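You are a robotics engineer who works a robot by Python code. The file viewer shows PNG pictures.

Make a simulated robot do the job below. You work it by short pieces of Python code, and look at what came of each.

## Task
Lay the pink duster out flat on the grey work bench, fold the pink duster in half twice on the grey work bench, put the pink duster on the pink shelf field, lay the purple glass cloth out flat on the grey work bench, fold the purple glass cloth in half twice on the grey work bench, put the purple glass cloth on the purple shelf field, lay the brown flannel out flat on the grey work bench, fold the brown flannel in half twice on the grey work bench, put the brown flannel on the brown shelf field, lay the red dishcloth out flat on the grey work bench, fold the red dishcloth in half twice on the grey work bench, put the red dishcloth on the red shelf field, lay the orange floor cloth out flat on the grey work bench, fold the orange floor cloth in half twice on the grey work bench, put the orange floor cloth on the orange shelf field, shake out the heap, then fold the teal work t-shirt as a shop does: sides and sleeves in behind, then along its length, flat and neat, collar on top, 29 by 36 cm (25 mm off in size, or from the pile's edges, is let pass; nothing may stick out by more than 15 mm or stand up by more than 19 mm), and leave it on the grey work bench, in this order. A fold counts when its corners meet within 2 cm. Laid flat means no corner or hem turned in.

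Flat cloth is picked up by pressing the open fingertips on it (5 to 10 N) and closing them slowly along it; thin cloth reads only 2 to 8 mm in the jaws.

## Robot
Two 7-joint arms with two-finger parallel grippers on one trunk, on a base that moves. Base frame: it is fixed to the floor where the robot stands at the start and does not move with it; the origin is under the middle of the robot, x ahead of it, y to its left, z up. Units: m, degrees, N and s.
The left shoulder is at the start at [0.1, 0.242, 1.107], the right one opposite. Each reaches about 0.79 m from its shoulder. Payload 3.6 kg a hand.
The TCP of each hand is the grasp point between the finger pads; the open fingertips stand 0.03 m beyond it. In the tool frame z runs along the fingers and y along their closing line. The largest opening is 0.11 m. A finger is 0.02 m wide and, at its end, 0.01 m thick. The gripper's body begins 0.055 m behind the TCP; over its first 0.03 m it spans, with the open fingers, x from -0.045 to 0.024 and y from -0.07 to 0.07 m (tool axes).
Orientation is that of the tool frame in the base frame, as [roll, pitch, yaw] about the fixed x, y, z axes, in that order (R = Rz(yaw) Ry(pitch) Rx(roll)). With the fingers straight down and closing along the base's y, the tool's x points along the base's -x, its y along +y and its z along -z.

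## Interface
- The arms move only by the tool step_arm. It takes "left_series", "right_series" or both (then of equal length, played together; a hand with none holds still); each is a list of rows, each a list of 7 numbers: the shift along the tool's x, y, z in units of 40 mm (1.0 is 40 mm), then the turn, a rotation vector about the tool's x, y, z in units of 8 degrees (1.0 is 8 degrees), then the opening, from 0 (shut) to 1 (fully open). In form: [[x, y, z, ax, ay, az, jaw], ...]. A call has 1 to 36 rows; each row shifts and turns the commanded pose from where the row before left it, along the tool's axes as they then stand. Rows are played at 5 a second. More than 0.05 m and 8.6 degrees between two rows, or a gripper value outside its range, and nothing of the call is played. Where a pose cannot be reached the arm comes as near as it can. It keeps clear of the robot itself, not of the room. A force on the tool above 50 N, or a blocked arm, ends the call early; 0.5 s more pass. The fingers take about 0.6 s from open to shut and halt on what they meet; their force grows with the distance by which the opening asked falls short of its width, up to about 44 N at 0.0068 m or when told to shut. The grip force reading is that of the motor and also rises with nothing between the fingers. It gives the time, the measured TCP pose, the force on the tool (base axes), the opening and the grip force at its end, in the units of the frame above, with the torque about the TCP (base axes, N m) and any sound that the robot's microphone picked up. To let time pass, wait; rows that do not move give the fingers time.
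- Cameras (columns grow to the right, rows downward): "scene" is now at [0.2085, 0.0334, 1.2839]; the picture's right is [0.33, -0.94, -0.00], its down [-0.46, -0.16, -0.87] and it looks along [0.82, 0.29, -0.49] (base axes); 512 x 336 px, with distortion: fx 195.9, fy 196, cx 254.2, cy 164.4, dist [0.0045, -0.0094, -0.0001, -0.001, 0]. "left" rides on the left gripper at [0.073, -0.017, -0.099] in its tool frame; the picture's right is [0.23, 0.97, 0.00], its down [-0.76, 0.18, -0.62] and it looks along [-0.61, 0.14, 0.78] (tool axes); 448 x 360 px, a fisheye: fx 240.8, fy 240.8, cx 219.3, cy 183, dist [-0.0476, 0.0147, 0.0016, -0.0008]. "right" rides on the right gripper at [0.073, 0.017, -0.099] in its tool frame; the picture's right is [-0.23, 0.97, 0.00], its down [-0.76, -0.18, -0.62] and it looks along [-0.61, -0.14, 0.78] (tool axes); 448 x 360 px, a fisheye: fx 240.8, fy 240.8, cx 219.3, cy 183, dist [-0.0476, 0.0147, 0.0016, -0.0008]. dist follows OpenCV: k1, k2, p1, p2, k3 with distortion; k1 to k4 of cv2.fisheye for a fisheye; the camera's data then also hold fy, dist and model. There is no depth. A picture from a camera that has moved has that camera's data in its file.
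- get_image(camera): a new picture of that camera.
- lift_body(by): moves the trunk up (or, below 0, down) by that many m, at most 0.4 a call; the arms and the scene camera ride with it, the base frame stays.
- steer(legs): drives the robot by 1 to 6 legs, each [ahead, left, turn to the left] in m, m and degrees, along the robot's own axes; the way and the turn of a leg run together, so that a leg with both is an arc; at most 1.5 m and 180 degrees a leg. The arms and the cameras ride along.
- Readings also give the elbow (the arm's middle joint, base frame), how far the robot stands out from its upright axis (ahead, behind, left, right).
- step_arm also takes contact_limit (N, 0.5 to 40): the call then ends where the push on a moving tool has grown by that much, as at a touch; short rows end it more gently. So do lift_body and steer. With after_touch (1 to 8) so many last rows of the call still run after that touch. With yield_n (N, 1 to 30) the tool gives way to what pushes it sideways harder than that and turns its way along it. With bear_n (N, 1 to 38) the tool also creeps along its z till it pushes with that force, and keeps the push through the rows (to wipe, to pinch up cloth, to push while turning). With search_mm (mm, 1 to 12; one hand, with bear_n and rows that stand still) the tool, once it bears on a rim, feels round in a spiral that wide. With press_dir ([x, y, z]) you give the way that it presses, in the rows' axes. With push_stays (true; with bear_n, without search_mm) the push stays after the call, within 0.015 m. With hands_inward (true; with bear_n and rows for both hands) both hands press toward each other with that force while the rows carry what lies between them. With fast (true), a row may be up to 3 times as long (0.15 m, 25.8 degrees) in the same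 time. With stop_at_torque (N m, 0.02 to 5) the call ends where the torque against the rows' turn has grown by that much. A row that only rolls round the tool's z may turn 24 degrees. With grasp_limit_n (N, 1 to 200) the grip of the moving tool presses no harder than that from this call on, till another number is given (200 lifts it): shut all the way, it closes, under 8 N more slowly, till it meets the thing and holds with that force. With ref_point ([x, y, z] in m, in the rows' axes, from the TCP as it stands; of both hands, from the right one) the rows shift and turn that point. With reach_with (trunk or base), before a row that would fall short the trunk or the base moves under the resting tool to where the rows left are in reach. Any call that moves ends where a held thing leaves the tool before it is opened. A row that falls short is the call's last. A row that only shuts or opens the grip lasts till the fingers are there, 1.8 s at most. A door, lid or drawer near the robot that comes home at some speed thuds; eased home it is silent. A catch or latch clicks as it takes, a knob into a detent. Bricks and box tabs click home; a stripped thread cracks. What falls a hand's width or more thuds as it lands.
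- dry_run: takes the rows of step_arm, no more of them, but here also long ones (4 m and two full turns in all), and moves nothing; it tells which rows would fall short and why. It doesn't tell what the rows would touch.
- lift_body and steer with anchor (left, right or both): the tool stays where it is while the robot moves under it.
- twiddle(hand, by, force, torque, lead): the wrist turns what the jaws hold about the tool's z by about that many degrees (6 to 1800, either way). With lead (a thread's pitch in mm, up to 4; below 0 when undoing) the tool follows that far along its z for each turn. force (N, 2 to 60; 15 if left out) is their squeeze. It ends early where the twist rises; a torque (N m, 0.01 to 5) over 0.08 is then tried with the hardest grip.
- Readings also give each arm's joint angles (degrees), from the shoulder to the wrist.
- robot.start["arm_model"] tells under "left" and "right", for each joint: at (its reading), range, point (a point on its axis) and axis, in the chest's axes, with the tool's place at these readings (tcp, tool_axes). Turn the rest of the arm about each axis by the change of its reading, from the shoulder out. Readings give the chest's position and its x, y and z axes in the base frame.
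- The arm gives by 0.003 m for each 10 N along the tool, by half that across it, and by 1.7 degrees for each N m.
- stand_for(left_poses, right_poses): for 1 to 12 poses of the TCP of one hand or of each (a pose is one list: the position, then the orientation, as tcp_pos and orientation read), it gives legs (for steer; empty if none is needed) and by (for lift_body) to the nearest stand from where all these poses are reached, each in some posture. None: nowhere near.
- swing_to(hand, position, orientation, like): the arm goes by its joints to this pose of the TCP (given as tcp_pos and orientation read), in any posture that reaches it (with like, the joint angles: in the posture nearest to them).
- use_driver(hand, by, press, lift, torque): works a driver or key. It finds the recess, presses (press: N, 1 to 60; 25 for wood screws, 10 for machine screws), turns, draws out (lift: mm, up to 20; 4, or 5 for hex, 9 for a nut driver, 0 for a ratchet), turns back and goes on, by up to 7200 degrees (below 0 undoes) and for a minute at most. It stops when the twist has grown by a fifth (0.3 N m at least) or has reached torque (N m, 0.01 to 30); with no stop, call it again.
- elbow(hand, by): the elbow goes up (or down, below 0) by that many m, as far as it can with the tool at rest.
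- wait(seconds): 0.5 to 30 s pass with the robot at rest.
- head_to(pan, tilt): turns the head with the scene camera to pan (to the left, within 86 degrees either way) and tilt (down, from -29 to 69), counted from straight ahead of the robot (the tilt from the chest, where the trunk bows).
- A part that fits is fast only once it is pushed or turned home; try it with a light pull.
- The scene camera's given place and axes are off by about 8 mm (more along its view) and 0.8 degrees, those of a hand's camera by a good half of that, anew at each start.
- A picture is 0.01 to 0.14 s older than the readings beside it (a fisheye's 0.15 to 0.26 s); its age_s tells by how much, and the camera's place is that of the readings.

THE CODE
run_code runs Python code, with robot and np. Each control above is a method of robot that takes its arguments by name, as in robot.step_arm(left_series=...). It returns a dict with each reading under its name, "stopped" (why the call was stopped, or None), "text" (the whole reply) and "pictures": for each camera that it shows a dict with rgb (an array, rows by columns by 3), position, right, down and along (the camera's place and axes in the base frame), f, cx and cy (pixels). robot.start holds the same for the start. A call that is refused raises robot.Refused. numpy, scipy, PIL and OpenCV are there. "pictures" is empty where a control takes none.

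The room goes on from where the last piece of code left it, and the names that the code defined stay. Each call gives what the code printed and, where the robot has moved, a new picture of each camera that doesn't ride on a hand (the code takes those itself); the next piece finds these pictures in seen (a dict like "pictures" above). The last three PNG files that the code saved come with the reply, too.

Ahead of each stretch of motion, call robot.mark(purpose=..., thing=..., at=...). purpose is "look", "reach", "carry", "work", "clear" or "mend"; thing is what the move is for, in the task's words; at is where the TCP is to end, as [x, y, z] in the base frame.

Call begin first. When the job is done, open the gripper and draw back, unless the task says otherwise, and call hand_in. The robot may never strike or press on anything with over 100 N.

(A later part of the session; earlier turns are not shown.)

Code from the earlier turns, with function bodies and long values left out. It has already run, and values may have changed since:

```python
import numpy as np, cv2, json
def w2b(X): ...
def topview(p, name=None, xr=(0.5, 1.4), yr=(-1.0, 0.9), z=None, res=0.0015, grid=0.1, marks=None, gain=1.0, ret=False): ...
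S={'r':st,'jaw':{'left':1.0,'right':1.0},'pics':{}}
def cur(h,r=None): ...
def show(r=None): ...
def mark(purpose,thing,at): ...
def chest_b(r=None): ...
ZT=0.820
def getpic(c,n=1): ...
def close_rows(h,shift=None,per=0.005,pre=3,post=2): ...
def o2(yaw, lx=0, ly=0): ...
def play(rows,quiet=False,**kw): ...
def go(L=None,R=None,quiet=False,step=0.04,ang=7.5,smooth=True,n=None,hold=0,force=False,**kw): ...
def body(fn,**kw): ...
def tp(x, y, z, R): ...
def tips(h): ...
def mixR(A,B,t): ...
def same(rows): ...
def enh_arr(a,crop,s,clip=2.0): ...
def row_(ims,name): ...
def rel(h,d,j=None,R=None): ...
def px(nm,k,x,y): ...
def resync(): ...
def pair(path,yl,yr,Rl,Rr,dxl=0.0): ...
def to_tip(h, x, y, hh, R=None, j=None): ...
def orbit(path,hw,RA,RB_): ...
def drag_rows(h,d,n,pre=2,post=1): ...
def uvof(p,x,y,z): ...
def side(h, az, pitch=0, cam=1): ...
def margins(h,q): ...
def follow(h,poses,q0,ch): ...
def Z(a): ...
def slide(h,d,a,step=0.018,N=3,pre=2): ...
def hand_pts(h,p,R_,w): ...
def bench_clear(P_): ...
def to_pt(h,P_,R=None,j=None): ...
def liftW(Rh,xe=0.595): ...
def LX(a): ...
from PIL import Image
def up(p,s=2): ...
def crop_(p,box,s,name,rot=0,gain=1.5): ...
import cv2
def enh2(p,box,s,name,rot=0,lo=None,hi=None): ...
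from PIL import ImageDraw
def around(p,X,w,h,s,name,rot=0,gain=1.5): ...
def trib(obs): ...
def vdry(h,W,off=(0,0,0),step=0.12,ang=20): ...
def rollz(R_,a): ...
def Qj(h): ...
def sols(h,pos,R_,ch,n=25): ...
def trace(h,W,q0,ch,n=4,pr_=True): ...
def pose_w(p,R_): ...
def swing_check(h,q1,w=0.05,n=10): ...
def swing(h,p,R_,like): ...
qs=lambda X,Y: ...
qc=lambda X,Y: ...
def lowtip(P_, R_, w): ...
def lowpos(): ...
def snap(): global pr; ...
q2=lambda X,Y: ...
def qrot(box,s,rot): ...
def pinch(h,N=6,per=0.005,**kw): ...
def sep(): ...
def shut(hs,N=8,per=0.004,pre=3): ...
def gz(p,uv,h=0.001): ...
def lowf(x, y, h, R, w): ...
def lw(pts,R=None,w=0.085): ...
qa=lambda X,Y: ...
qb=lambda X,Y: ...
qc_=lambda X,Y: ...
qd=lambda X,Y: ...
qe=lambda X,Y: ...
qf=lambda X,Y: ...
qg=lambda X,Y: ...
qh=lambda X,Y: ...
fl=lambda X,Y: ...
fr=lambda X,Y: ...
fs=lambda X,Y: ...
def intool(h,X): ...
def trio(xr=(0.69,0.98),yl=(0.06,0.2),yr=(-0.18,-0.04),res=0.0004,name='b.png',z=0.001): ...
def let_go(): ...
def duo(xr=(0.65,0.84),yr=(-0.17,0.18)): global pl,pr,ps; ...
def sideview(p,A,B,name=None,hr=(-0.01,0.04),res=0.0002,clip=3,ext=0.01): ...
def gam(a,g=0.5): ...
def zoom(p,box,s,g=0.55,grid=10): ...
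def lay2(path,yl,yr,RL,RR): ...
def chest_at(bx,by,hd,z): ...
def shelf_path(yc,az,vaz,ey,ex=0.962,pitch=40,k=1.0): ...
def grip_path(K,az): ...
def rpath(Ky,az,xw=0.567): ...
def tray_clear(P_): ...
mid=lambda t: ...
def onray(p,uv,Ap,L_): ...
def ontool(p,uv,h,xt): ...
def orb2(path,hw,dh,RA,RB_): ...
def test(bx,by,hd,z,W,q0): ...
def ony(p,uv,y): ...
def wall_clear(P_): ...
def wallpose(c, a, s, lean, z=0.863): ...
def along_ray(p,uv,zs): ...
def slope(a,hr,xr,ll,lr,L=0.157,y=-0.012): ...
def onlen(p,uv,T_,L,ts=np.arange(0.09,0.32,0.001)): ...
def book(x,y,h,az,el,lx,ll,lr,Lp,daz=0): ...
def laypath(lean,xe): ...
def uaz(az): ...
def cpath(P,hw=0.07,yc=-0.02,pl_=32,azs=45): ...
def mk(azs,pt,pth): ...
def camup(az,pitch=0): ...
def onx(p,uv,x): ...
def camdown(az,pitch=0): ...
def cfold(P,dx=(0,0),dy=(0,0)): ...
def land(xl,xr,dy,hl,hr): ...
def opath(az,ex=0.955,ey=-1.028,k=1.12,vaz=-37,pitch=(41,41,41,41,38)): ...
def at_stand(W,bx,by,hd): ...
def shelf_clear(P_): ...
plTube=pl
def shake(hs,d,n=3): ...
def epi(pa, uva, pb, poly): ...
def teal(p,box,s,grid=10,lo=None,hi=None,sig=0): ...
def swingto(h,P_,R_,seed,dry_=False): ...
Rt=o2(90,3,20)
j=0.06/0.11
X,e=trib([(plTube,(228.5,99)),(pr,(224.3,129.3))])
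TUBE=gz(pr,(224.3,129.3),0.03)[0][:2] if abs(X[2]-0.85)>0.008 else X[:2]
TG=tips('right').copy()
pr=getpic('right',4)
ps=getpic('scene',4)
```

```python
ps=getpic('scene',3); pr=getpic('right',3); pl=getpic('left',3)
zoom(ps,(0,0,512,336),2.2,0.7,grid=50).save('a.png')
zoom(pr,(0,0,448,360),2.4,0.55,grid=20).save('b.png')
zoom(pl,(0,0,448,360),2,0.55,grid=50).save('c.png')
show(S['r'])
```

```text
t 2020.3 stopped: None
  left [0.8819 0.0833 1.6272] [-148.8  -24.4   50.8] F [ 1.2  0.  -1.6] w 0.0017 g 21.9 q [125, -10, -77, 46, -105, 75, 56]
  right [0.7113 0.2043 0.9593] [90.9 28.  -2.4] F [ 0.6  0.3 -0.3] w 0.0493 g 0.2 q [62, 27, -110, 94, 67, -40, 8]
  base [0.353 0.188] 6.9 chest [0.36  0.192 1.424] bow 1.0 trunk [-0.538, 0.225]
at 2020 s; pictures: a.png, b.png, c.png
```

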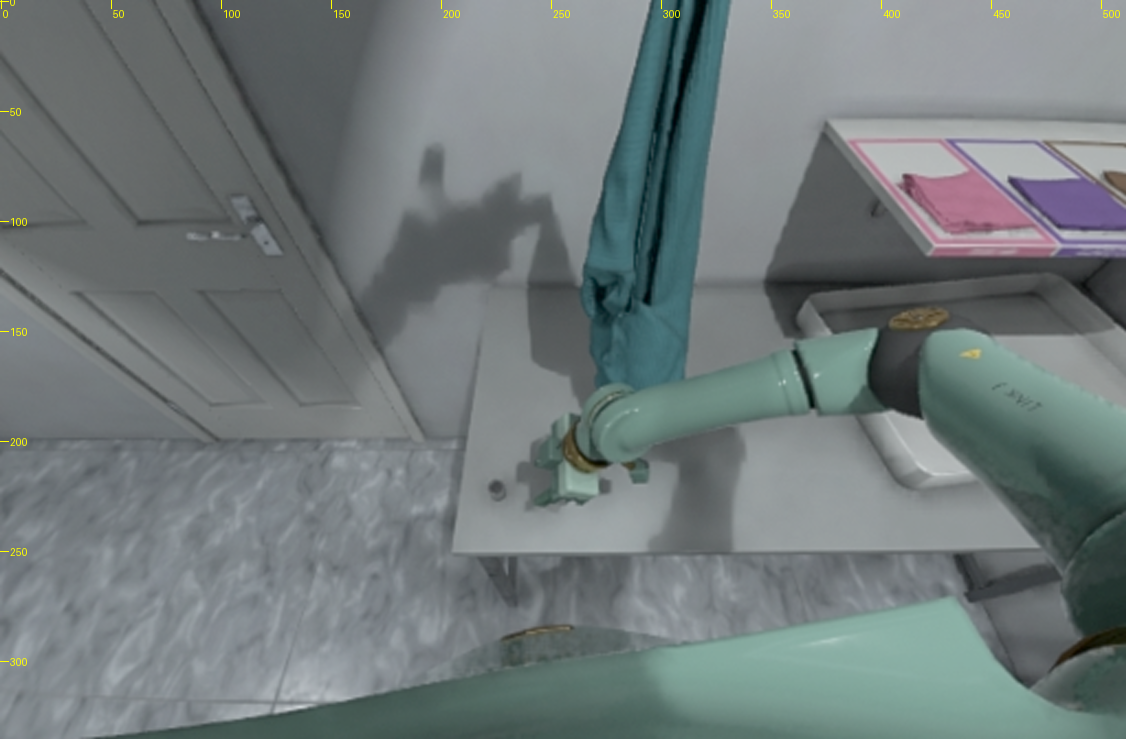

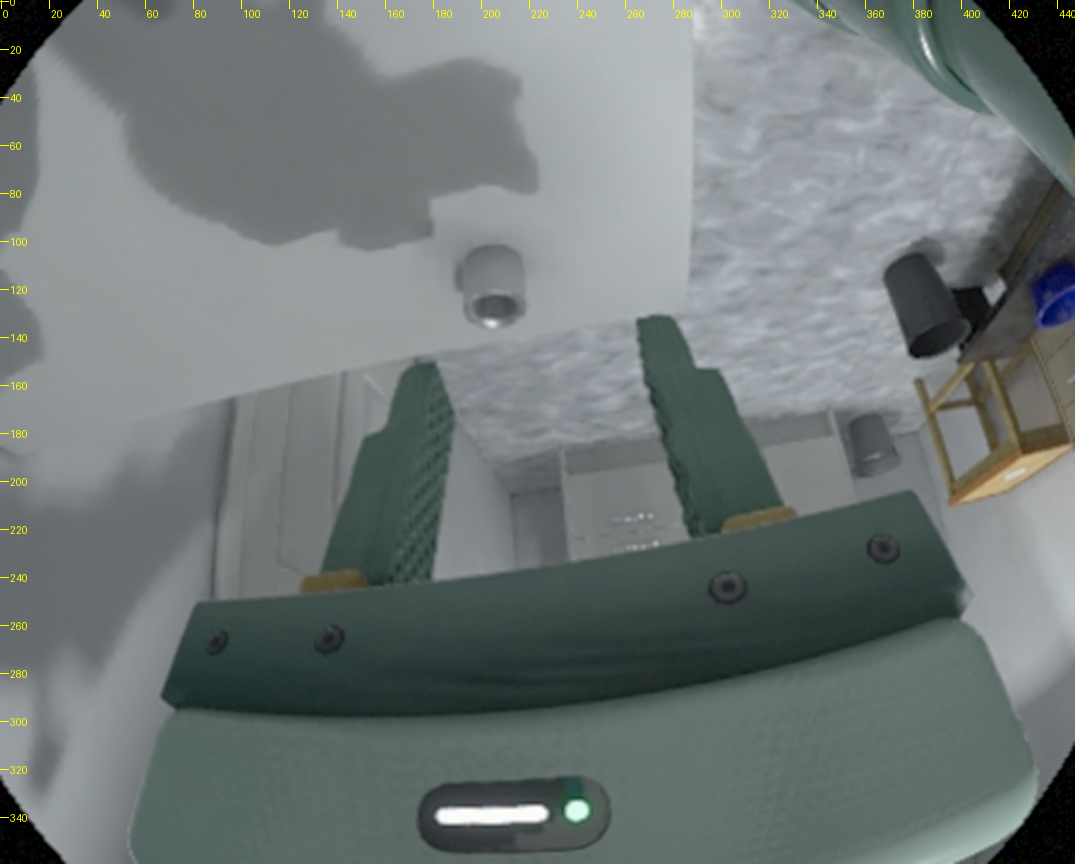

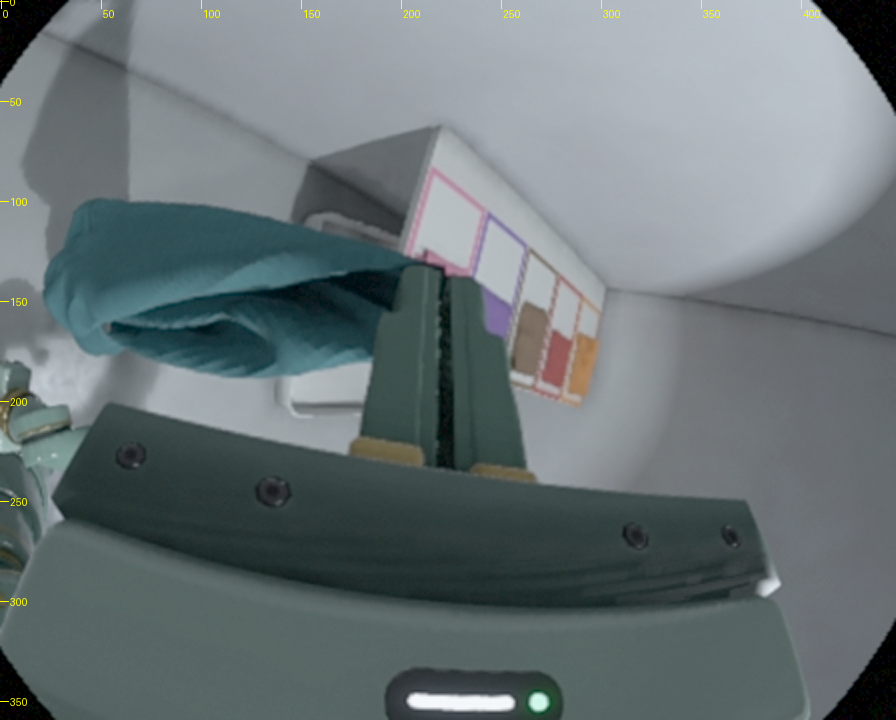

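```python
mark('look','teal work t-shirt',tips('left'))
r=body('head_to',pan=-15,tilt=14)
ps=getpic('scene',6)
print(w2b(ps['position']))
u=uvof(ps,*tips('left')); print(u)
zoom(ps,(0,0,512,336),2.2,0.7,grid=50).save('a.png')
u0,v0=int(u[0]),int(u[1])
zoom(ps,(u0-45,v0-25,u0+45,v0+85),9,0.6,grid=10).save('b.png')
```

```text
[0.47018263 0.17772542 1.63197967]
[276.2650998  124.94214479]
at 2022 s; pictures: scene, a.png, b.png
```

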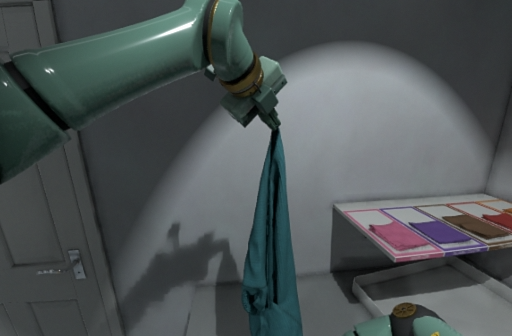

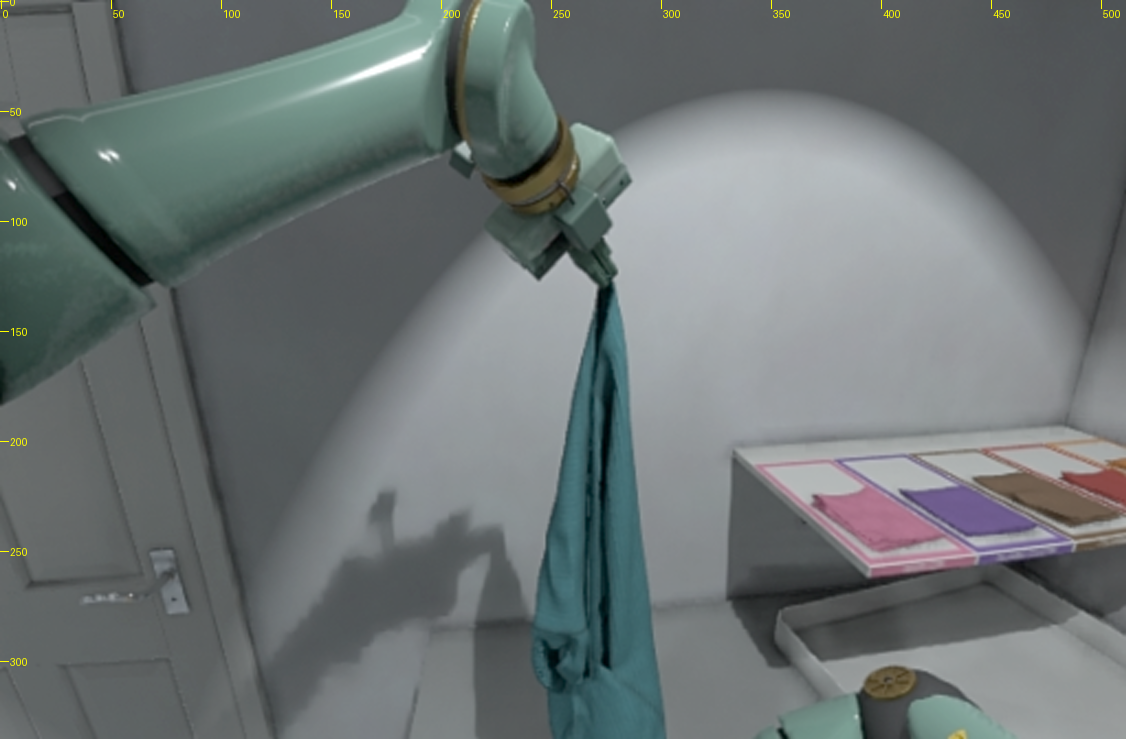

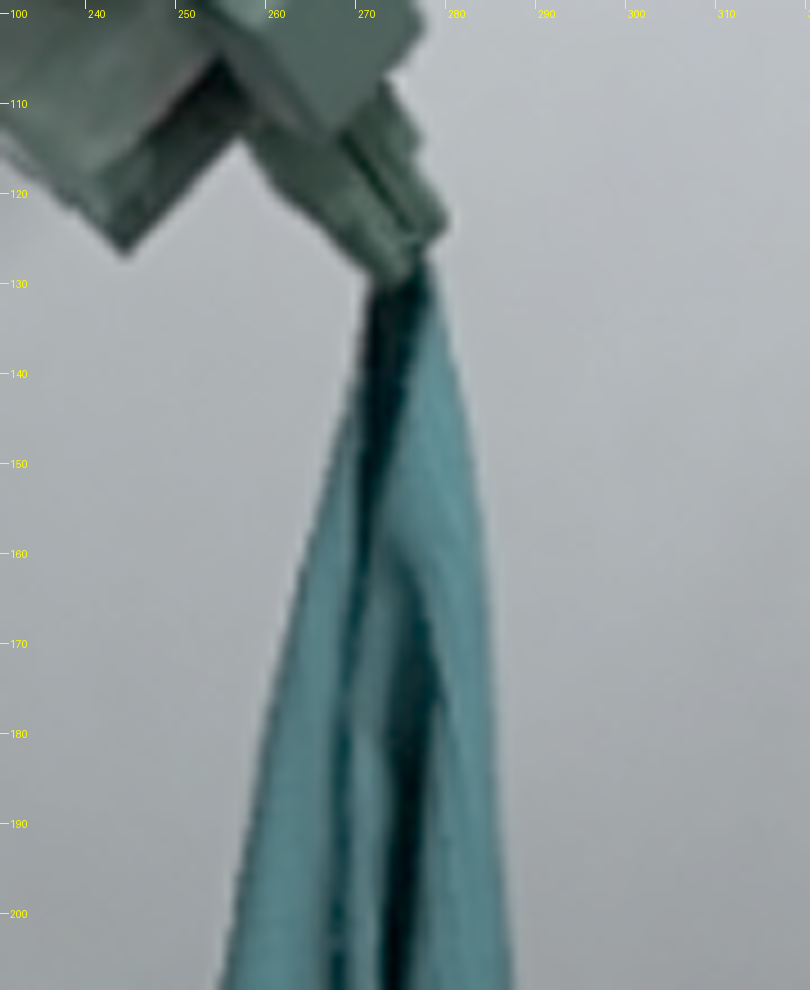

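```python
TL=tips('left'); print(TL)
G0=onx(ps,(271,158),TL[0]-0.005); print(G0, G0-TL)
for az,pit in((35,0),(45,0),(25,0),(35,-10)):
  for nm,fn in(('down',camdown),('up',camup)):
    Rg=fn(az,pit)
    P1=G0-0.085*Rg[:,2]+np.array([0,0,-0.01])
    W=[(tp(0.70,0.05,1.10,mixR(cur('right')[1],Rg,0.5)),mixR(cur('right')[1],Rg,0.5),0.35),(tp(*(P1+[-0.04,-0.03,-0.15]),Rg),Rg,0.3),(tp(*P1,Rg),Rg,0.25)]
    print(az,pit,nm,vdry('right',W)[:300])
    trace('right',[cur('right')]+W+[(tp(*G0,Rg),Rg,0)],S['r']['right_joint angles'],chest_b())
```

```text
[0.90062538 0.06746979 1.60993264]
[0.89562538 0.07935637 1.53664217] [-0.005       0.01188658 -0.07329046]
35 0 down right hand would fall short: row 4, 5, 6 (row 4: joint 4 at its end (1 is at the shoulder); short by 0.147 m and 21.0 degrees; the last pose is in reach with the trunk moved by -0.05 m; with reach_with the robot looks for a place from which the rows are in reach)
   [  62   27 -110   95   66  -40    9] e 0.000 elbow [ 0.67 -0.13  1.27]
   [ 21  79 -68 134  -5 -14  54] e 0.000 elbow [ 0.48 -0.34  1.35]
   [  1 108 -23 142 -55 -40 163] e 0.026 elbow [ 0.47 -0.34  1.51]
   [  7 134   1 139 -24 -34 170] e 0.024 elbow [ 0.44 -0.27  1.64]
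   [-13 142  18 125 -17 -36 170] e 0.000 elbow [ 0.52 -0.22  1.66]
35 0 up right hand would fall short: row 4, 5, 6, 7, 8, 9 (row 4: joint 4 at its end (1 is at the shoulder); short by 0.026 m and 8.0 degrees; the last pose is in reach with the trunk moved by -0.05 m; with reach_with the robot looks for a place from which the rows are in reach)
   [  62   27 -110   95   66  -40    9] e 0.000 elbow [ 0.67 -0.13  1.27]
   [  63   56 -118  142   15  -92    3] e 0.023 elbow [ 0.6  -0.27  1.32]
   [ -1 109 -23 142 -55 -41 -16] e 0.058 elbow [ 0.47 -0.34  1.51]
   [  7 136   0 139 -25 -35  -7] e 0.025 elbow [ 0.44 -0.26  1.65]
   [-12 145  15 126 -19 -38  -4] e 0.000 elbow [ 0.51 -0.21  1.67]
45 0 down every row is in reach
   [  62   27 -110   95   66  -40    9] e 0.000 elbow [ 0.67 -0.13  1.27]
   [ 32  80 -77 131  16  -6  30] e 0.000 elbow [ 0.49 -0.34  1.36]
   [-51  77  46 139  21  -2  59] e 0.000 elbow [ 0.42 -0.36  1.38]
   [-59  95  81 131  77 -20  38] e 0.000 elbow [ 0.5  -0.35  1.45]
   [-64 112  83 120  54 -20  61] e 0.000 elbow [ 0.57 -0.31  1.48]
45 0 up right hand would fall short: row 5, 6, 7, 8, 9, 10 (row 5: joint 4 at its end (1 is at the shoulder); short by 0.066 m and 20.0 degrees; another posture of the arm reaches the last pose; with reach_with the robot looks for a place from which the rows are in reach)
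   [  62   27 -110   95   66  -40    9] e 0.000 elbow [ 0.67 -0.13  1.27]
   [  64   62 -120  142    2  -77   -2] e 0.019 elbow [ 0.58 -0.29  1.33]
   [ 35 101 -50 139 -77 -21  -8] e 0.037 elbow [ 0.44 -0.35  1.47]
   [  4 111   9 131 -37  -6 -27] e 0.000 elbow [ 0.47 -0.33  1.54]
   [-24 125  32 120 -33 -16 -19] e 0.000 elbow [ 0.54 -0.28  1.59]
25 0 down right hand would fall short: row 3, 4, 5, 6 (row 3: joint 4 at its end (1 is at the shoulder); short by 0.024 m and 4.0 degrees; the last pose is in reach with the trunk moved by -0.1 m; with reach_with the robot looks for a place from which the rows are in reach)
   [  62   27 -110   95   66  -40    9] e 0.000 elbow [ 0.67 -0.13  1.27]
   [ 18  78 -68 136 -14 -24  66] e 0.000 elbow [ 0.48 -0.34  1.34]
   [-10  87  -7 142 -33 -33 125] e 0.058 elbow [ 0.47 -0.35  1.4 ]
   [ 56  50 -17 142  68 -90  70] e 0.058 elbow [ 0.62 -0.26  1.33]
   [ 61  38 -26 129  55 -86  63] e 0.000 elbow [ 0.66 -0.2   1.32]
25 0 up right hand would fall short: row 4, 5, 6, 7, 8, 9 (row 4: joint 4 at its end (1 is at the shoulder); short by 0.025 m and 8.0 degrees; the last pose is in reach with the trunk moved by -0.1 m; with reach_with the robot looks for a place from which the rows are in reach)
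   [  62   27 -110   95   66  -40    9] e 0.000 elbow [ 0.67 -0.13  1.27]
   [  65   49 -117  142   30 -108   12] e 0.023 elbow [ 0.63 -0.24  1.31]
   [ -8  88  -8 142 -34 -33 -54] e 0.074 elbow [ 0.47 -0.35  1.4 ]
   [  56   50  -17  142   68  -90 -110] e 0.058 elbow [ 0.62 -0.26  1.33]
   [  61   38  -26  129   54  -86 -117] e 0.000 elbow [ 0.66 -0.2   1.32]
35 -10 down right hand would fall short: row 4, 5, 6 (row 4: joint 4 at its end (1 is at the shoulder); short by 0.055 m and 10.0 degrees; the last pose is in reach with the trunk moved by -0.1 m; with reach_with the robot looks for a place from which the rows are in reach)
   [  62   27 -110   95   66  -40    9] e 0.000 elbow [ 0.67 -0.13  1.27]
   [ -3  75 -44 131 -14  -7  53] e 0.000 elbow [ 0.46 -0.34  1.32]
   [-22  58  10 142 -12 -10  74] e 0.010 elbow [ 0.4  -0.31  1.26]
   [ 42  76 -24 142  29 -38  80] e 0.016 elbow [ 0.52 -0.33  1.38]
   [ 62  56 -39 127  38 -46  66] e 0.000 elbow [ 0.61 -0.27  1.35]
35 -10 up right hand would fall short: row 5, 6, 7, 8, 9, 10 (row 5: joint 4 at its end (1 is at the shoulder); short by 0.056 m and 18.0 degrees; the last pose is in reach with the trunk moved by -0.1 m; with reach_with the robot looks for a place from which the rows are in reach)
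   [  62   27 -110   95   66  -40    9] e 0.000 elbow [ 0.67 -0.13  1.27]
   [  63   52 -123  142   11 -104   15] e 0.017 elbow [ 0.61 -0.25  1.31]
   [ 35  92 -62 142 -59 -44 -29] e 0.040 elbow [ 0.47 -0.35  1.42]
   [ 50  79 -34 142  24 -37 -94] e 0.016 elbow [ 0.52 -0.34  1.39]
   [  66   59  -44  127   35  -45 -109] e 0.000 elbow [ 0.61 -0.28  1.37]
at 2022 s; pictures: scene
```

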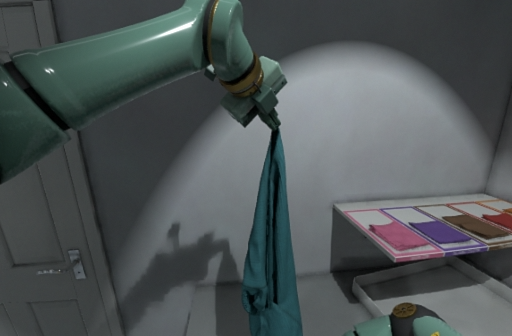

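```python
RL0=cur('left')[1]; print(RL0.round(2), np.degrees(np.arctan2(RL0[1,2],RL0[0,2])))
c,Rc=chest_b(); ch=(c+[0,0,0.2],Rc)
qL=S['r']['left_joint angles']; qR=S['r']['right_joint angles']
up=np.array([0,0,0.2])
for a,Pn in((30,(1.0,0.17,1.70)),(40,(1.0,0.19,1.70)),(30,(1.02,0.19,1.68))):
    RLn=Z(a)@RL0
    print('L',a,Pn); trace('left',[(cur('left')[0]+up,RL0),(tp(*Pn,RLn),RLn)],qL,ch)
    print(vdry('left',[(tp(*Pn,RLn)-up,RLn,0)])[:200])
    for az,pit in((25,-15),(15,-20),(25,-25)):
        Rg=camdown(az,pit); G=np.array(Pn)+[-0.005,0.005,-0.075]; P1=G-0.08*Rg[:,2]
        Rm=mixR(cur('right')[1],Rg,0.5)
        W=[(tp(0.80,0.12,1.33,Rm),Rm,0.35),(tp(*P1,Rg),Rg,0.25),(tp(*G,Rg),Rg,0.25)]
        print(' R',az,pit,vdry('right',W,off=-up)[:200])
        trace('right',[(cur('right')[0]+up,cur('right')[1])]+W,qR,ch)
```

```text
[[ 0.78  0.05  0.62]
 [ 0.47 -0.71 -0.53]
 [ 0.41  0.71 -0.58]] -40.180312610892
L 30 (1.0, 0.17, 1.7)
   [ 125  -10  -77   46 -105   75   56] e 0.000 elbow [0.61 0.38 1.8 ]
   [ 118   -6  -94   52 -124   72   89] e 0.000 elbow [0.63 0.41 1.76]
every row is in reach
 R 25 -15 every row is in reach
   [  62   27 -110   95   66  -40    9] e 0.000 elbow [ 0.67 -0.13  1.47]
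   [ 34  61 -67 123  11 -23  43] e 0.000 elbow [ 0.54 -0.29  1.48]
   [ 34  28 -35 121  -7 -45  64] e 0.000 elbow [ 0.6  -0.16  1.4 ]
   [ 46  21 -38 103  -7 -39  63] e 0.000 elbow [ 0.64 -0.11  1.43]
 R 15 -20 every row is in reach
   [  62   27 -110   95   66  -40    9] e 0.000 elbow [ 0.67 -0.13  1.47]
   [ 26  58 -62 124  -2 -28  52] e 0.000 elbow [ 0.53 -0.28  1.46]
   [ 30  17 -36 118 -29 -49  70] e 0.000 elbow [ 0.58 -0.1   1.37]
   [ 42  13 -36 101 -28 -43  71] e 0.000 elbow [ 0.63 -0.07  1.41]
 R 25 -25 every row is in reach
   [  62   27 -110   95   66  -40    9] e 0.000 elbow [ 0.67 -0.13  1.47]
   [ 24  59 -58 121   4 -15  40] e 0.000 elbow [ 0.52 -0.29  1.46]
   [ 22  12 -22 114 -20 -19  46] e 0.000 elbow [ 0.55 -0.09  1.35]
   [ 36   8 -24  98 -19 -18  46] e 0.000 elbow [ 0.61 -0.05  1.38]
L 40 (1.0, 0.19, 1.7)
   [ 125  -10  -77   46 -105   75   56] e 0.000 elbow [0.61 0.38 1.8 ]
   [ 120   -8  -98   51 -127   78   96] e 0.000 elbow [0.63 0.4  1.77]
every row is in reach
 R 25 -15 every row is in reach
   [  62   27 -110   95   66  -40    9] e 0.000 elbow [ 0.67 -0.13  1.47]
   [ 34  61 -67 123  11 -23  43] e 0.000 elbow [ 0.54 -0.29  1.48]
   [ 35  25 -37 120  -8 -46  64] e 0.000 elbow [ 0.6  -0.14  1.4 ]
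   [ 46  18 -39 101  -9 -40  63] e 0.000 elbow [ 0.65 -0.1   1.43]
 R 15 -20 every row is in reach
   [  62   27 -110   95   66  -40    9] e 0.000 elbow [ 0.67 -0.13  1.47]
   [ 26  58 -62 124  -2 -28  52] e 0.000 elbow [ 0.53 -0.28  1.46]
   [ 31  14 -38 115 -30 -50  70] e 0.000 elbow [ 0.59 -0.08  1.37]
   [ 43  10 -37  99 -30 -44  71] e 0.000 elbow [ 0.64 -0.05  1.41]
 R 25 -25 every row is in reach
   [  62   27 -110   95   66  -40    9] e 0.000 elbow [ 0.67 -0.13  1.47]
   [ 24  59 -58 121   4 -15  40] e 0.000 elbow [ 0.52 -0.29  1.46]
   [ 23   9 -23 112 -22 -20  46] e 0.000 elbow [ 0.55 -0.07  1.35]
   [ 36   4 -24  96 -22 -18  46] e 0.000 elbow [ 0.61 -0.03  1.38]
L 30 (1.02, 0.19, 1.68)
   [ 125  -10  -77   46 -105   75   56] e 0.000 elbow [0.61 0.38 1.8 ]
   [ 114   -4  -94   51 -124   69   87] e 0.000 elbow [0.64 0.42 1.74]
every row is in reach
 R 25 -15 every row is in reach
   [  62   27 -110   95   66  -40    9] e 0.000 elbow [ 0.67 -0.13  1.47]
   [ 34  61 -67 123  11 -23  43] e 0.000 elbow [ 0.54 -0.29  1.48]
   [ 33  23 -35 114 -12 -40  62] e 0.000 elbow [ 0.6  -0.13  1.39]
   [ 45  16 -37  95 -13 -33  61] e 0.000 elbow [ 0.64 -0.08  1.42]
 R 15 -20 every row is in reach
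   [  62   27 -110   95   66  -40    9] e 0.000 elbow [ 0.67 -0.13  1.47]
   [ 26  58 -62 124  -2 -28  52] e 0.000 elbow [ 0.53 -0.28  1.46]
   [ 29  12 -36 110 -36 -43  71] e 0.000 elbow [ 0.58 -0.07  1.36]
   [ 42   8 -35  92 -37 -37  73] e 0.000 elbow [ 0.63 -0.04  1.4 ]
 R 25 -25 every row is in reach
   [  62   27 -110   95   66  -40    9] e 0.000 elbow [ 0.67 -0.13  1.47]
   [ 24  59 -58 121   4 -15  40] e 0.000 elbow [ 0.52 -0.29  1.46]
   [ 23   7 -21 106 -24 -13  43] e 0.000 elbow [ 0.55 -0.05  1.34]
   [ 36   2 -21  90 -25 -10  42] e 0.000 elbow [ 0.61 -0.02  1.38]
at 2022 s; pictures: scene
```

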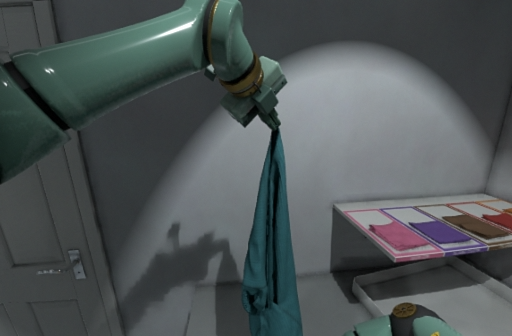

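```python
Pn=np.array([1.0,0.19,1.70]); RLn=Z(35)@RL0
Rg=camdown(22,-20); G=Pn+[-0.005,0.0,-0.075]; P1=G-0.075*Rg[:,2]
mark('reach','teal work t-shirt',tp(*G,Rg))
r=body('lift_body',by=0.2); show(r)
Rm=mixR(cur('right')[1],Rg,0.5)
r=go(L=[(tp(*(Pn+[-0.01,-0.01,0.02]),RLn),mixR(RL0,RLn,0.8),0),(tp(*Pn,RLn),RLn,0)],R=[(tp(0.79,0.12,1.33,Rm),Rm,0.35),(tp(*P1,Rg),Rg,0.27)],hold=4)
ps=getpic('scene',4); pr=getpic('right',6); pl=getpic('left',3)
zoom(pr,(0,0,448,360),2.6,0.55,grid=20).save('b.png')
u=uvof(ps,*tips('left')); u0,v0=int(u[0]),int(u[1])
zoom(ps,(u0-55,v0-35,u0+55,v0+75),8,0.6,grid=10).save('a.png')
```

```text
t 2024.8 stopped: None
  left [0.8811 0.0855 1.8272] [-148.8  -24.4   50.7] F [-0.8  0.6 -1.3] w 0.0017 g 21.5 q [126, -10, -82, 44, -98, 73, 55]
  right [0.713  0.2051 1.1576] [91.  28.  -2.4] F [-0.1  0.1  0. ] w 0.0493 g 0.0 q [52, 28, -97, 93, 70, -48, 1]
  base [0.353 0.188] 6.9 chest [0.354 0.191 1.624] bow 0.0 trunk [-0.738, 0.025]
t 2029.4 stopped: None
  left [0.9775 0.191  1.7183] [-113.5  -24.4   51.1] F [-0.3  0.5 -1.9] w 0.0017 g 21.0 q [120, -6, -101, 51, -119, 71, 94]
  right [0.9033 0.1562 1.5875] [-157.    70.2  179.2] F [0.3 0.3 0.7] w 0.0303 g 0.1 q [24, 6, -23, 114, -11, -31, 37]
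  base [0.353 0.188] 6.9 chest [0.353 0.191 1.624] bow 0.0 trunk [-0.738, 0.025]
at 2031 s; pictures: scene, b.png, a.png
```

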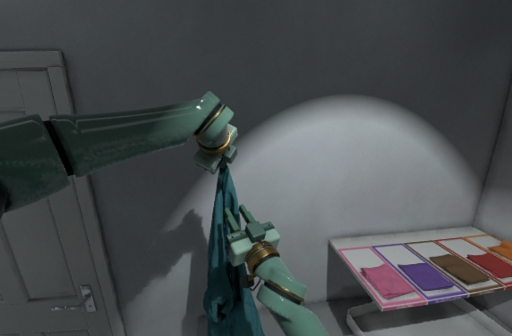

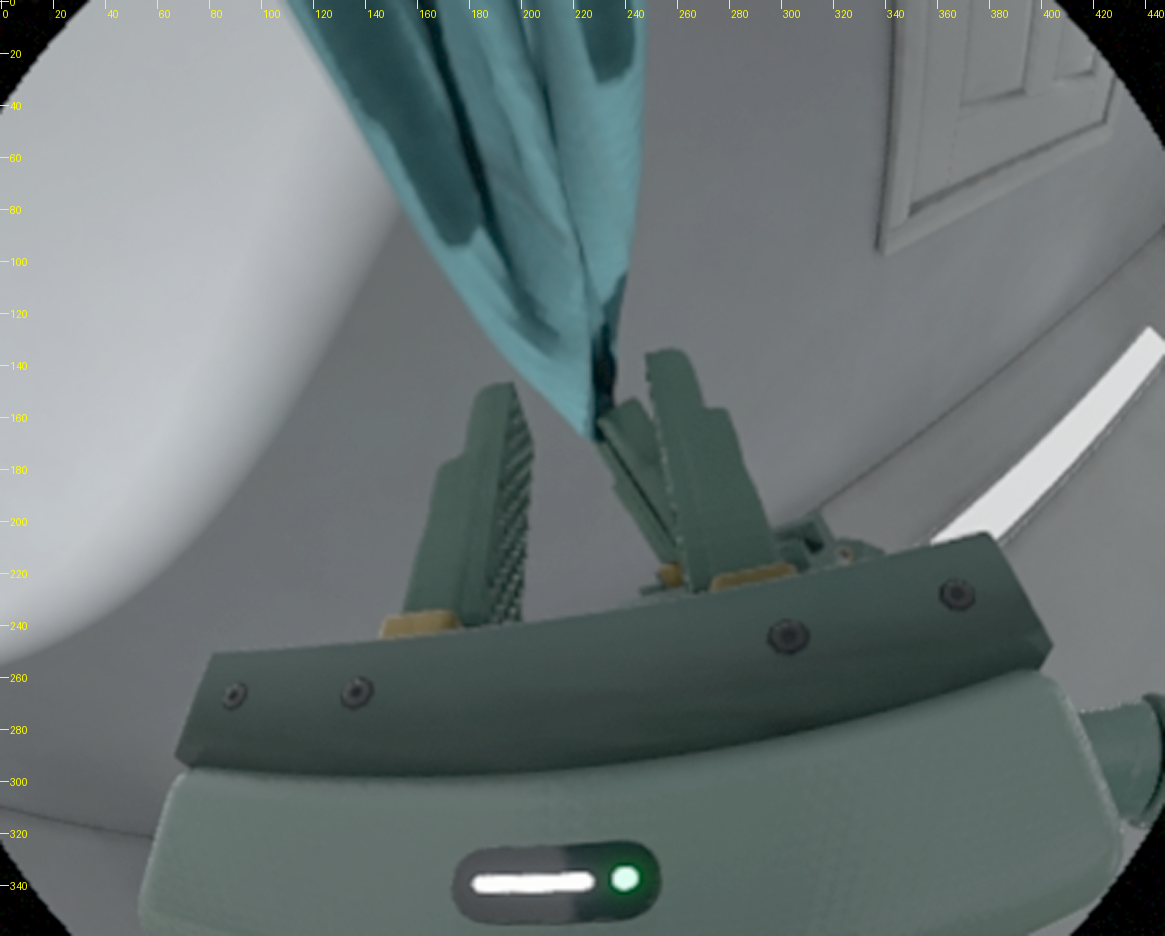

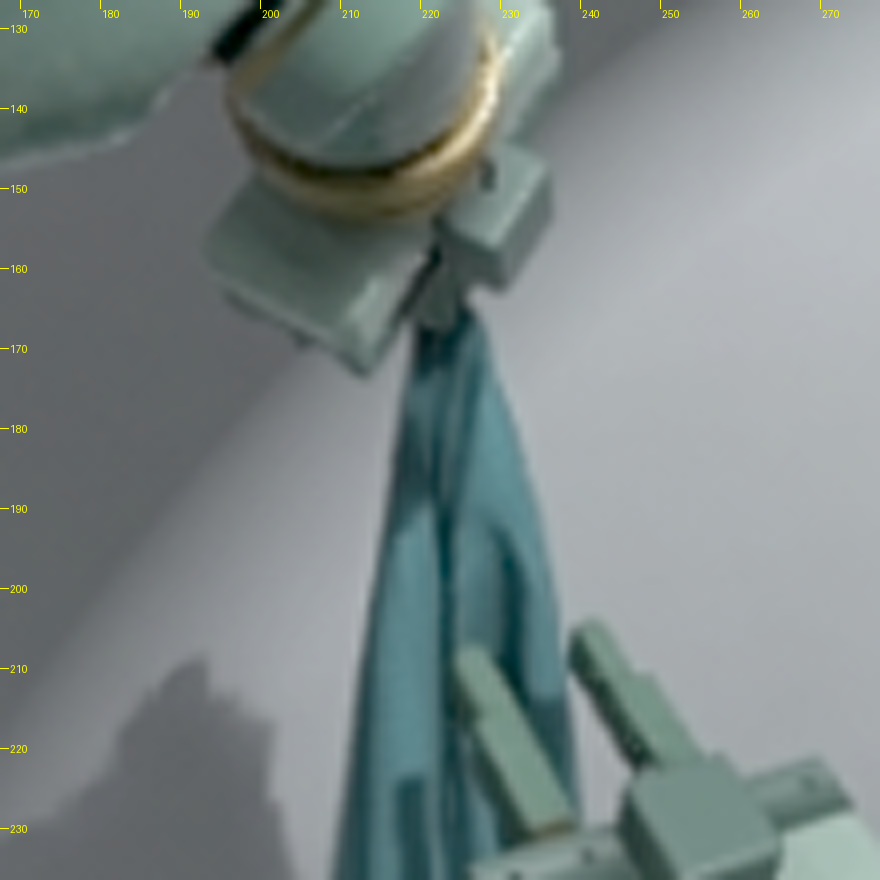

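```python
pr=getpic('right',16)
def enh(p,box,s,lo=2,hi=99.5,flip=False,ch=None,grid=10,sig=0):
    a=p['rgb'].astype(float)[box[1]:box[3],box[0]:box[2]]
    g=a[...,1]+a[...,2]
    m=(a[...,2]-a[...,0])>0.25*a[...,2]
    if sig:
        gs=cv2.GaussianBlur(g*m,(0,0),sig)/np.maximum(cv2.GaussianBlur(m.astype(float),(0,0),sig),1e-3); g=np.where(m,g/np.maximum(gs,1),1)
    l,h=np.percentile(g[m],[lo,hi]); g=np.clip((g-l)/(h-l),0,1)*255
    g=cv2.resize(g,None,fx=s,fy=s,interpolation=cv2.INTER_CUBIC).clip(0,255).astype(np.uint8)
    im=Image.fromarray(g).convert('RGB'); d=ImageDraw.Draw(im,'RGBA')
    if grid:
        for u in range(int(np.ceil(box[0]/grid))*grid,box[2],grid):
            c=(u-box[0]+0.5)*s; d.line([(c,0),(c,8)],fill=(255,255,0,255)); d.text((c+2,8),str(u),fill=(255,60,0,255))
        for v in range(int(np.ceil(box[1]/grid))*grid,box[3],grid):
            r=(v-box[1]+0.5)*s; d.line([(0,r),(8,r)],fill=(255,255,0,255)); d.text((10,r-5),str(v),fill=(255,60,0,255))
    return im
row_([enh(pr,(120,0,260,175),5,lo=15),enh(pr,(120,0,260,175),5,sig=3,lo=6,hi=95)],'b.png')
```

```text
at 2032 s; pictures: b.png
```

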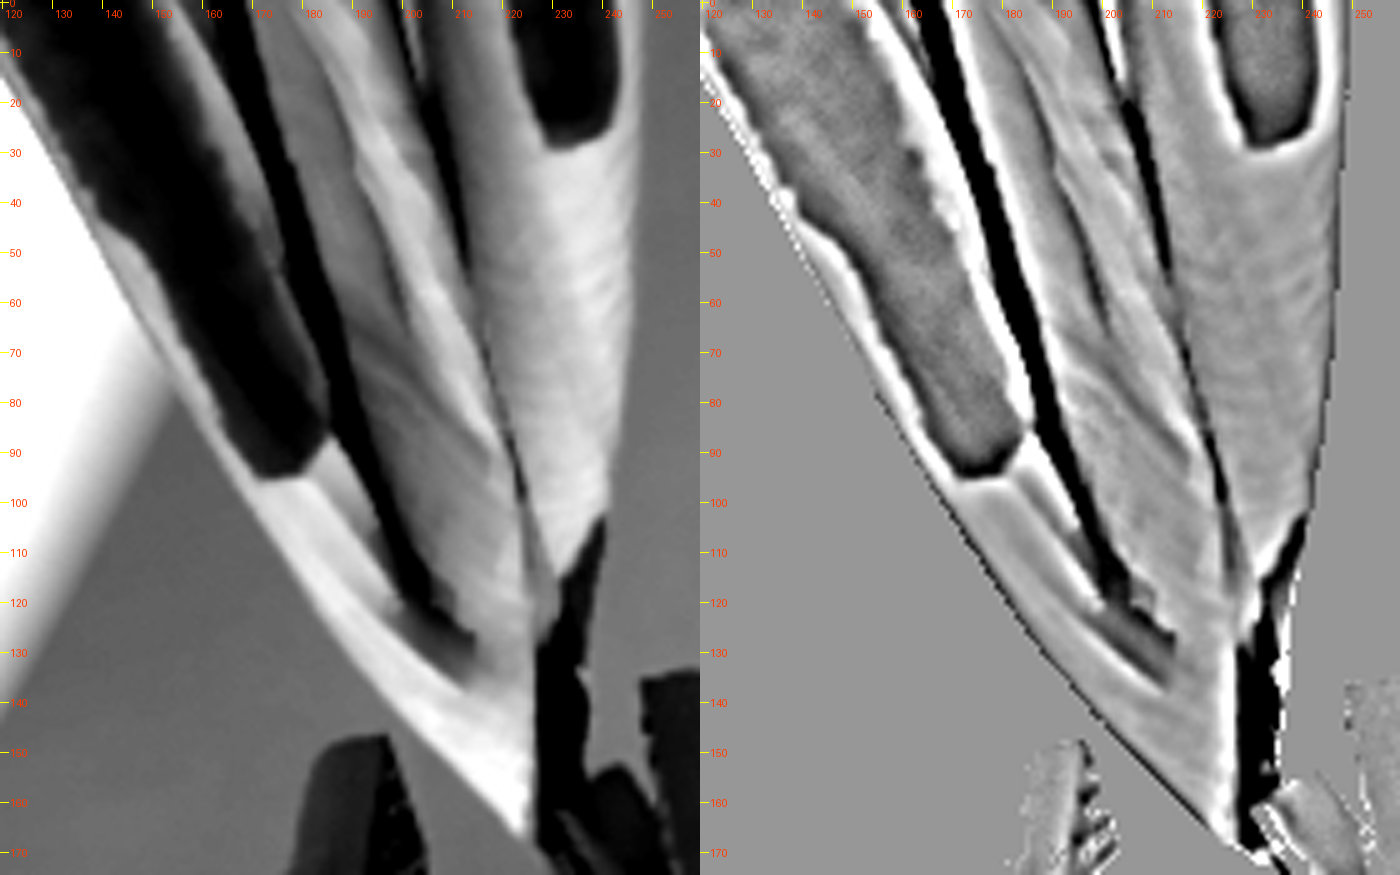

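```python
ps=getpic('scene',10)
TL=tips('left'); print('TL',TL, uvof(pr,*TL), uvof(ps,*TL))
X,e=trib([(ps,(229,192.5)),(pr,(212,130))]); print(X,e,X-TL)
poly=[(224,170),(223,180),(222.3,190),(223,200),(223,215),(223.5,230)]
for uv in((227,160),(226.5,145),(226,130),(224,110),(219,85),(213,55)):
    b=epi(pr,uv,ps,poly); print(uv,b,(b[1]-TL).round(3))
row_([enh(pr,(160,70,250,175),8,lo=25,hi=99.9),enh(ps,(208,160,244,212),16,lo=5)],'b.png')
pl=getpic('left',8)
zoom(pl,(20,60,260,240),4,0.55,grid=20).save('c.png')
```

```text
TL [1.00201018 0.18884237 1.70114373] [229.93021123 158.84128441] [223.10268238 162.80931482]
[0.9772 0.1755 1.6216] [0.1 0.3] [-0.02481018 -0.01334237 -0.07954373]
(227, 160) (3.2, array([0.9896, 0.1846, 1.684 ]), array([224., 170.])) [-0.012 -0.004 -0.017]
(226.5, 145) (0.0, array([0.9975, 0.1886, 1.6713]), array([223.6, 173.5])) [-0.005 -0.    -0.03 ]
(226, 130) (0.0, array([0.9943, 0.1918, 1.6473]), array([222.9, 182. ])) [-0.008  0.003 -0.054]
(224, 110) (0.1, array([0.9912, 0.1943, 1.62  ]), array([222.4, 191.5])) [-0.011  0.005 -0.081]
(219, 85) (0.1, array([0.9843, 0.1939, 1.5878]), array([223., 203.])) [-0.018  0.005 -0.113]
(213, 55) (0.1, array([0.9813, 0.195 , 1.559 ]), array([223. , 212.8])) [-0.021  0.006 -0.142]
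at 2032 s; pictures: b.png, c.png
```

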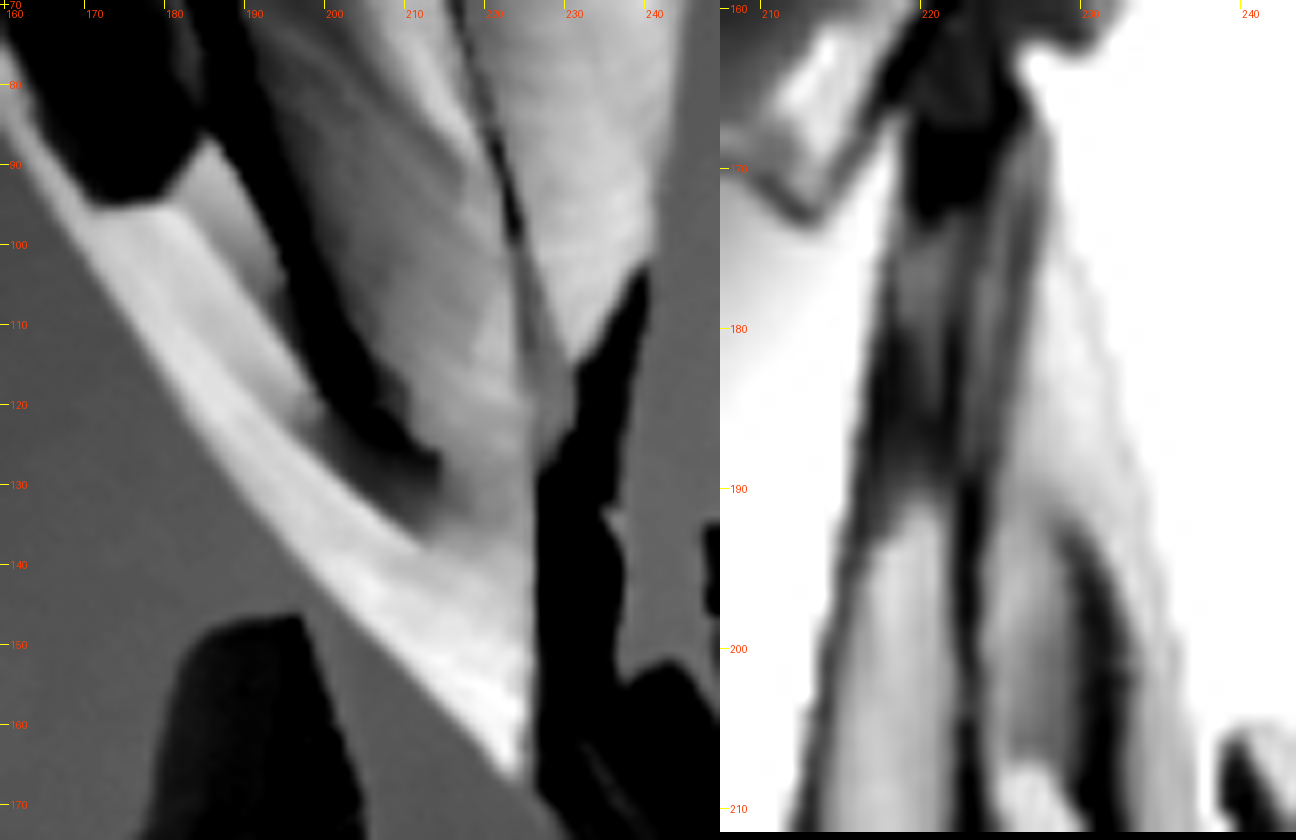

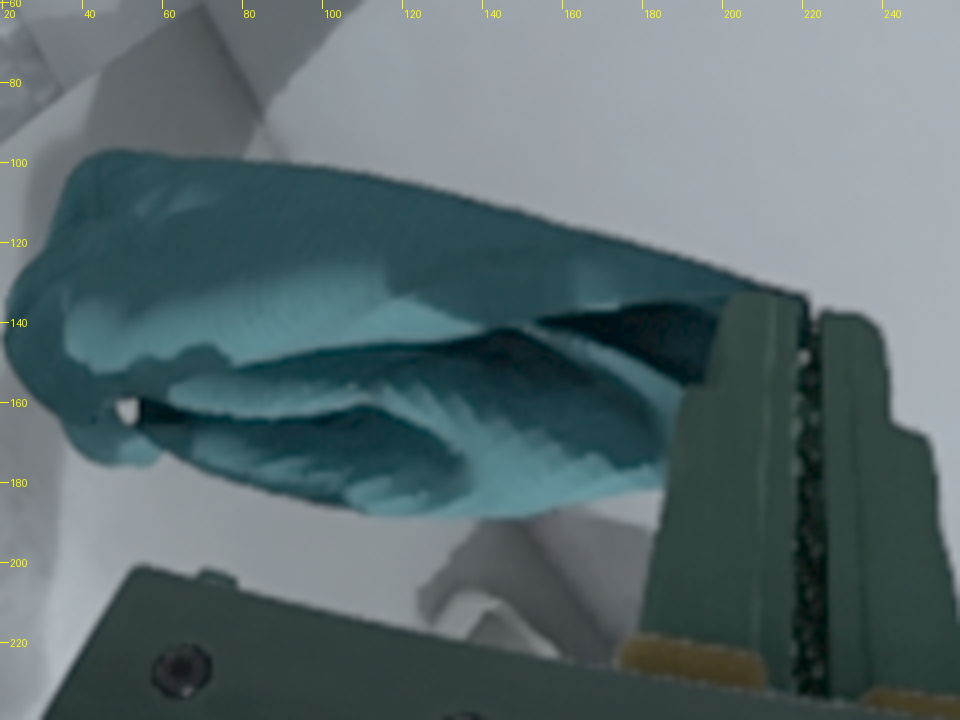

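```python
from scipy.spatial import cKDTree
Rg=camdown(15,-30); print(Rg.round(2))
jaw=0.036
ly=Rg[:,1]*np.sign(Rg[1,1])   # toward the left finger
Fs=np.array([0.993,0.196,TL[2]-0.048])   # slit centre
Gm=Fs-ly*(jaw/2+0.005)
print(Gm)
```

```text
[[ 0.48 -0.26  0.84]
 [ 0.13  0.97  0.22]
 [-0.87 -0.    0.5 ]]
[0.99895284 0.17378371 1.65314373]
at 2032 s; pictures: none, as the robot has not moved
```

```python
def boxpts(c,h_,n=5):
    g=[np.linspace(c[i]-h_[i],c[i]+h_[i],max(2,int(2*h_[i]/0.008)+1)) for i in range(3)]
    return np.stack(np.meshgrid(*g),-1).reshape(-1,3)
def hand_cloud(h,p,R_,w):
    s=1 if h=='right' else -1
    P_=[boxpts((0,0,-0.0825),(0.024,0.07,0.0275)),boxpts((-0.035,0,-0.08),(0.01,0.02,0.025)),boxpts((0.073,0.017*s,-0.099),(0.018,0.018,0.018)),boxpts((0,0,-0.18),(0.045,0.045,0.07))]
    for sg in(1,-1):
        P_+= [boxpts((0,sg*(w/2+0.005),0.01),(0.01,0.005,0.02)),boxpts((0,sg*(w/2+0.009),-0.03),(0.012,0.009,0.025))]
    return p+np.concatenate(P_)@R_.T
def hh(A,B):
    a=hand_cloud('left',A[0],A[1],A[2]*0.11); b=hand_cloud('right',B[0],B[1],B[2]*0.11)
    return round(float(cKDTree(a).query(b)[0].min()),4)
Lc=(*cur('left'),0.015)
for d in(-0.03,0,0.015):
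    print(d,hh(Lc,(tp(*(Gm+d*Rg[:,2]),Rg),Rg,jaw/0.11)))
mark('reach','teal work t-shirt',tp(*Gm,Rg))
r=go(R=[to_pt('right',Gm-0.028*Rg[:,2],Rg,jaw/0.11)],step=0.025,hold=2)
pr=getpic('right',8); pl=getpic('left',6); ps=getpic('scene',4)
def mk(im,p,P_,box,s,col=(255,0,0)):
    d=ImageDraw.Draw(im)
    for q in np.atleast_2d(P_):
        u=uvof(p,*q); c=(u[0]-box[0]+.5)*s; r_=(u[1]-box[1]+.5)*s; d.ellipse([c-3,r_-3,c+3,r_+3],outline=col)
    return im
M=np.array([Gm+sg*ly*(jaw/2+0.005)+d*Rg[:,2] for sg in(1,-1) for d in(0,0.015)])
bx=(140,40,310,220); mk(zoom(pr,bx,5,0.55),pr,M,bx,5).save('b.png')
bx=(60,80,260,240); mk(zoom(pl,bx,4.5,0.55),pl,M,bx,4.5).save('c.png')
```

```text
-0.03 0.0517
0 0.0281
0.015 0.0228
t 2033.7 stopped: None
  left [0.9777 0.1915 1.7182] [-113.5  -24.3   51.1] F [ 0.1  1.2 -0.6] w 0.0017 g 22.0 q [120, -6, -101, 51, -119, 71, 94]
  right [0.9526 0.1582 1.6249] [-165.1   60.1 -180. ] F [-0.5  0.2  0. ] w 0.0364 g 0.1 q [29, -8, -14, 100, -31, -13, 34]
  base [0.353 0.188] 6.9 chest [0.353 0.191 1.624] bow 0.0 trunk [-0.738, 0.025]
at 2034 s; pictures: scene, b.png, c.png
```

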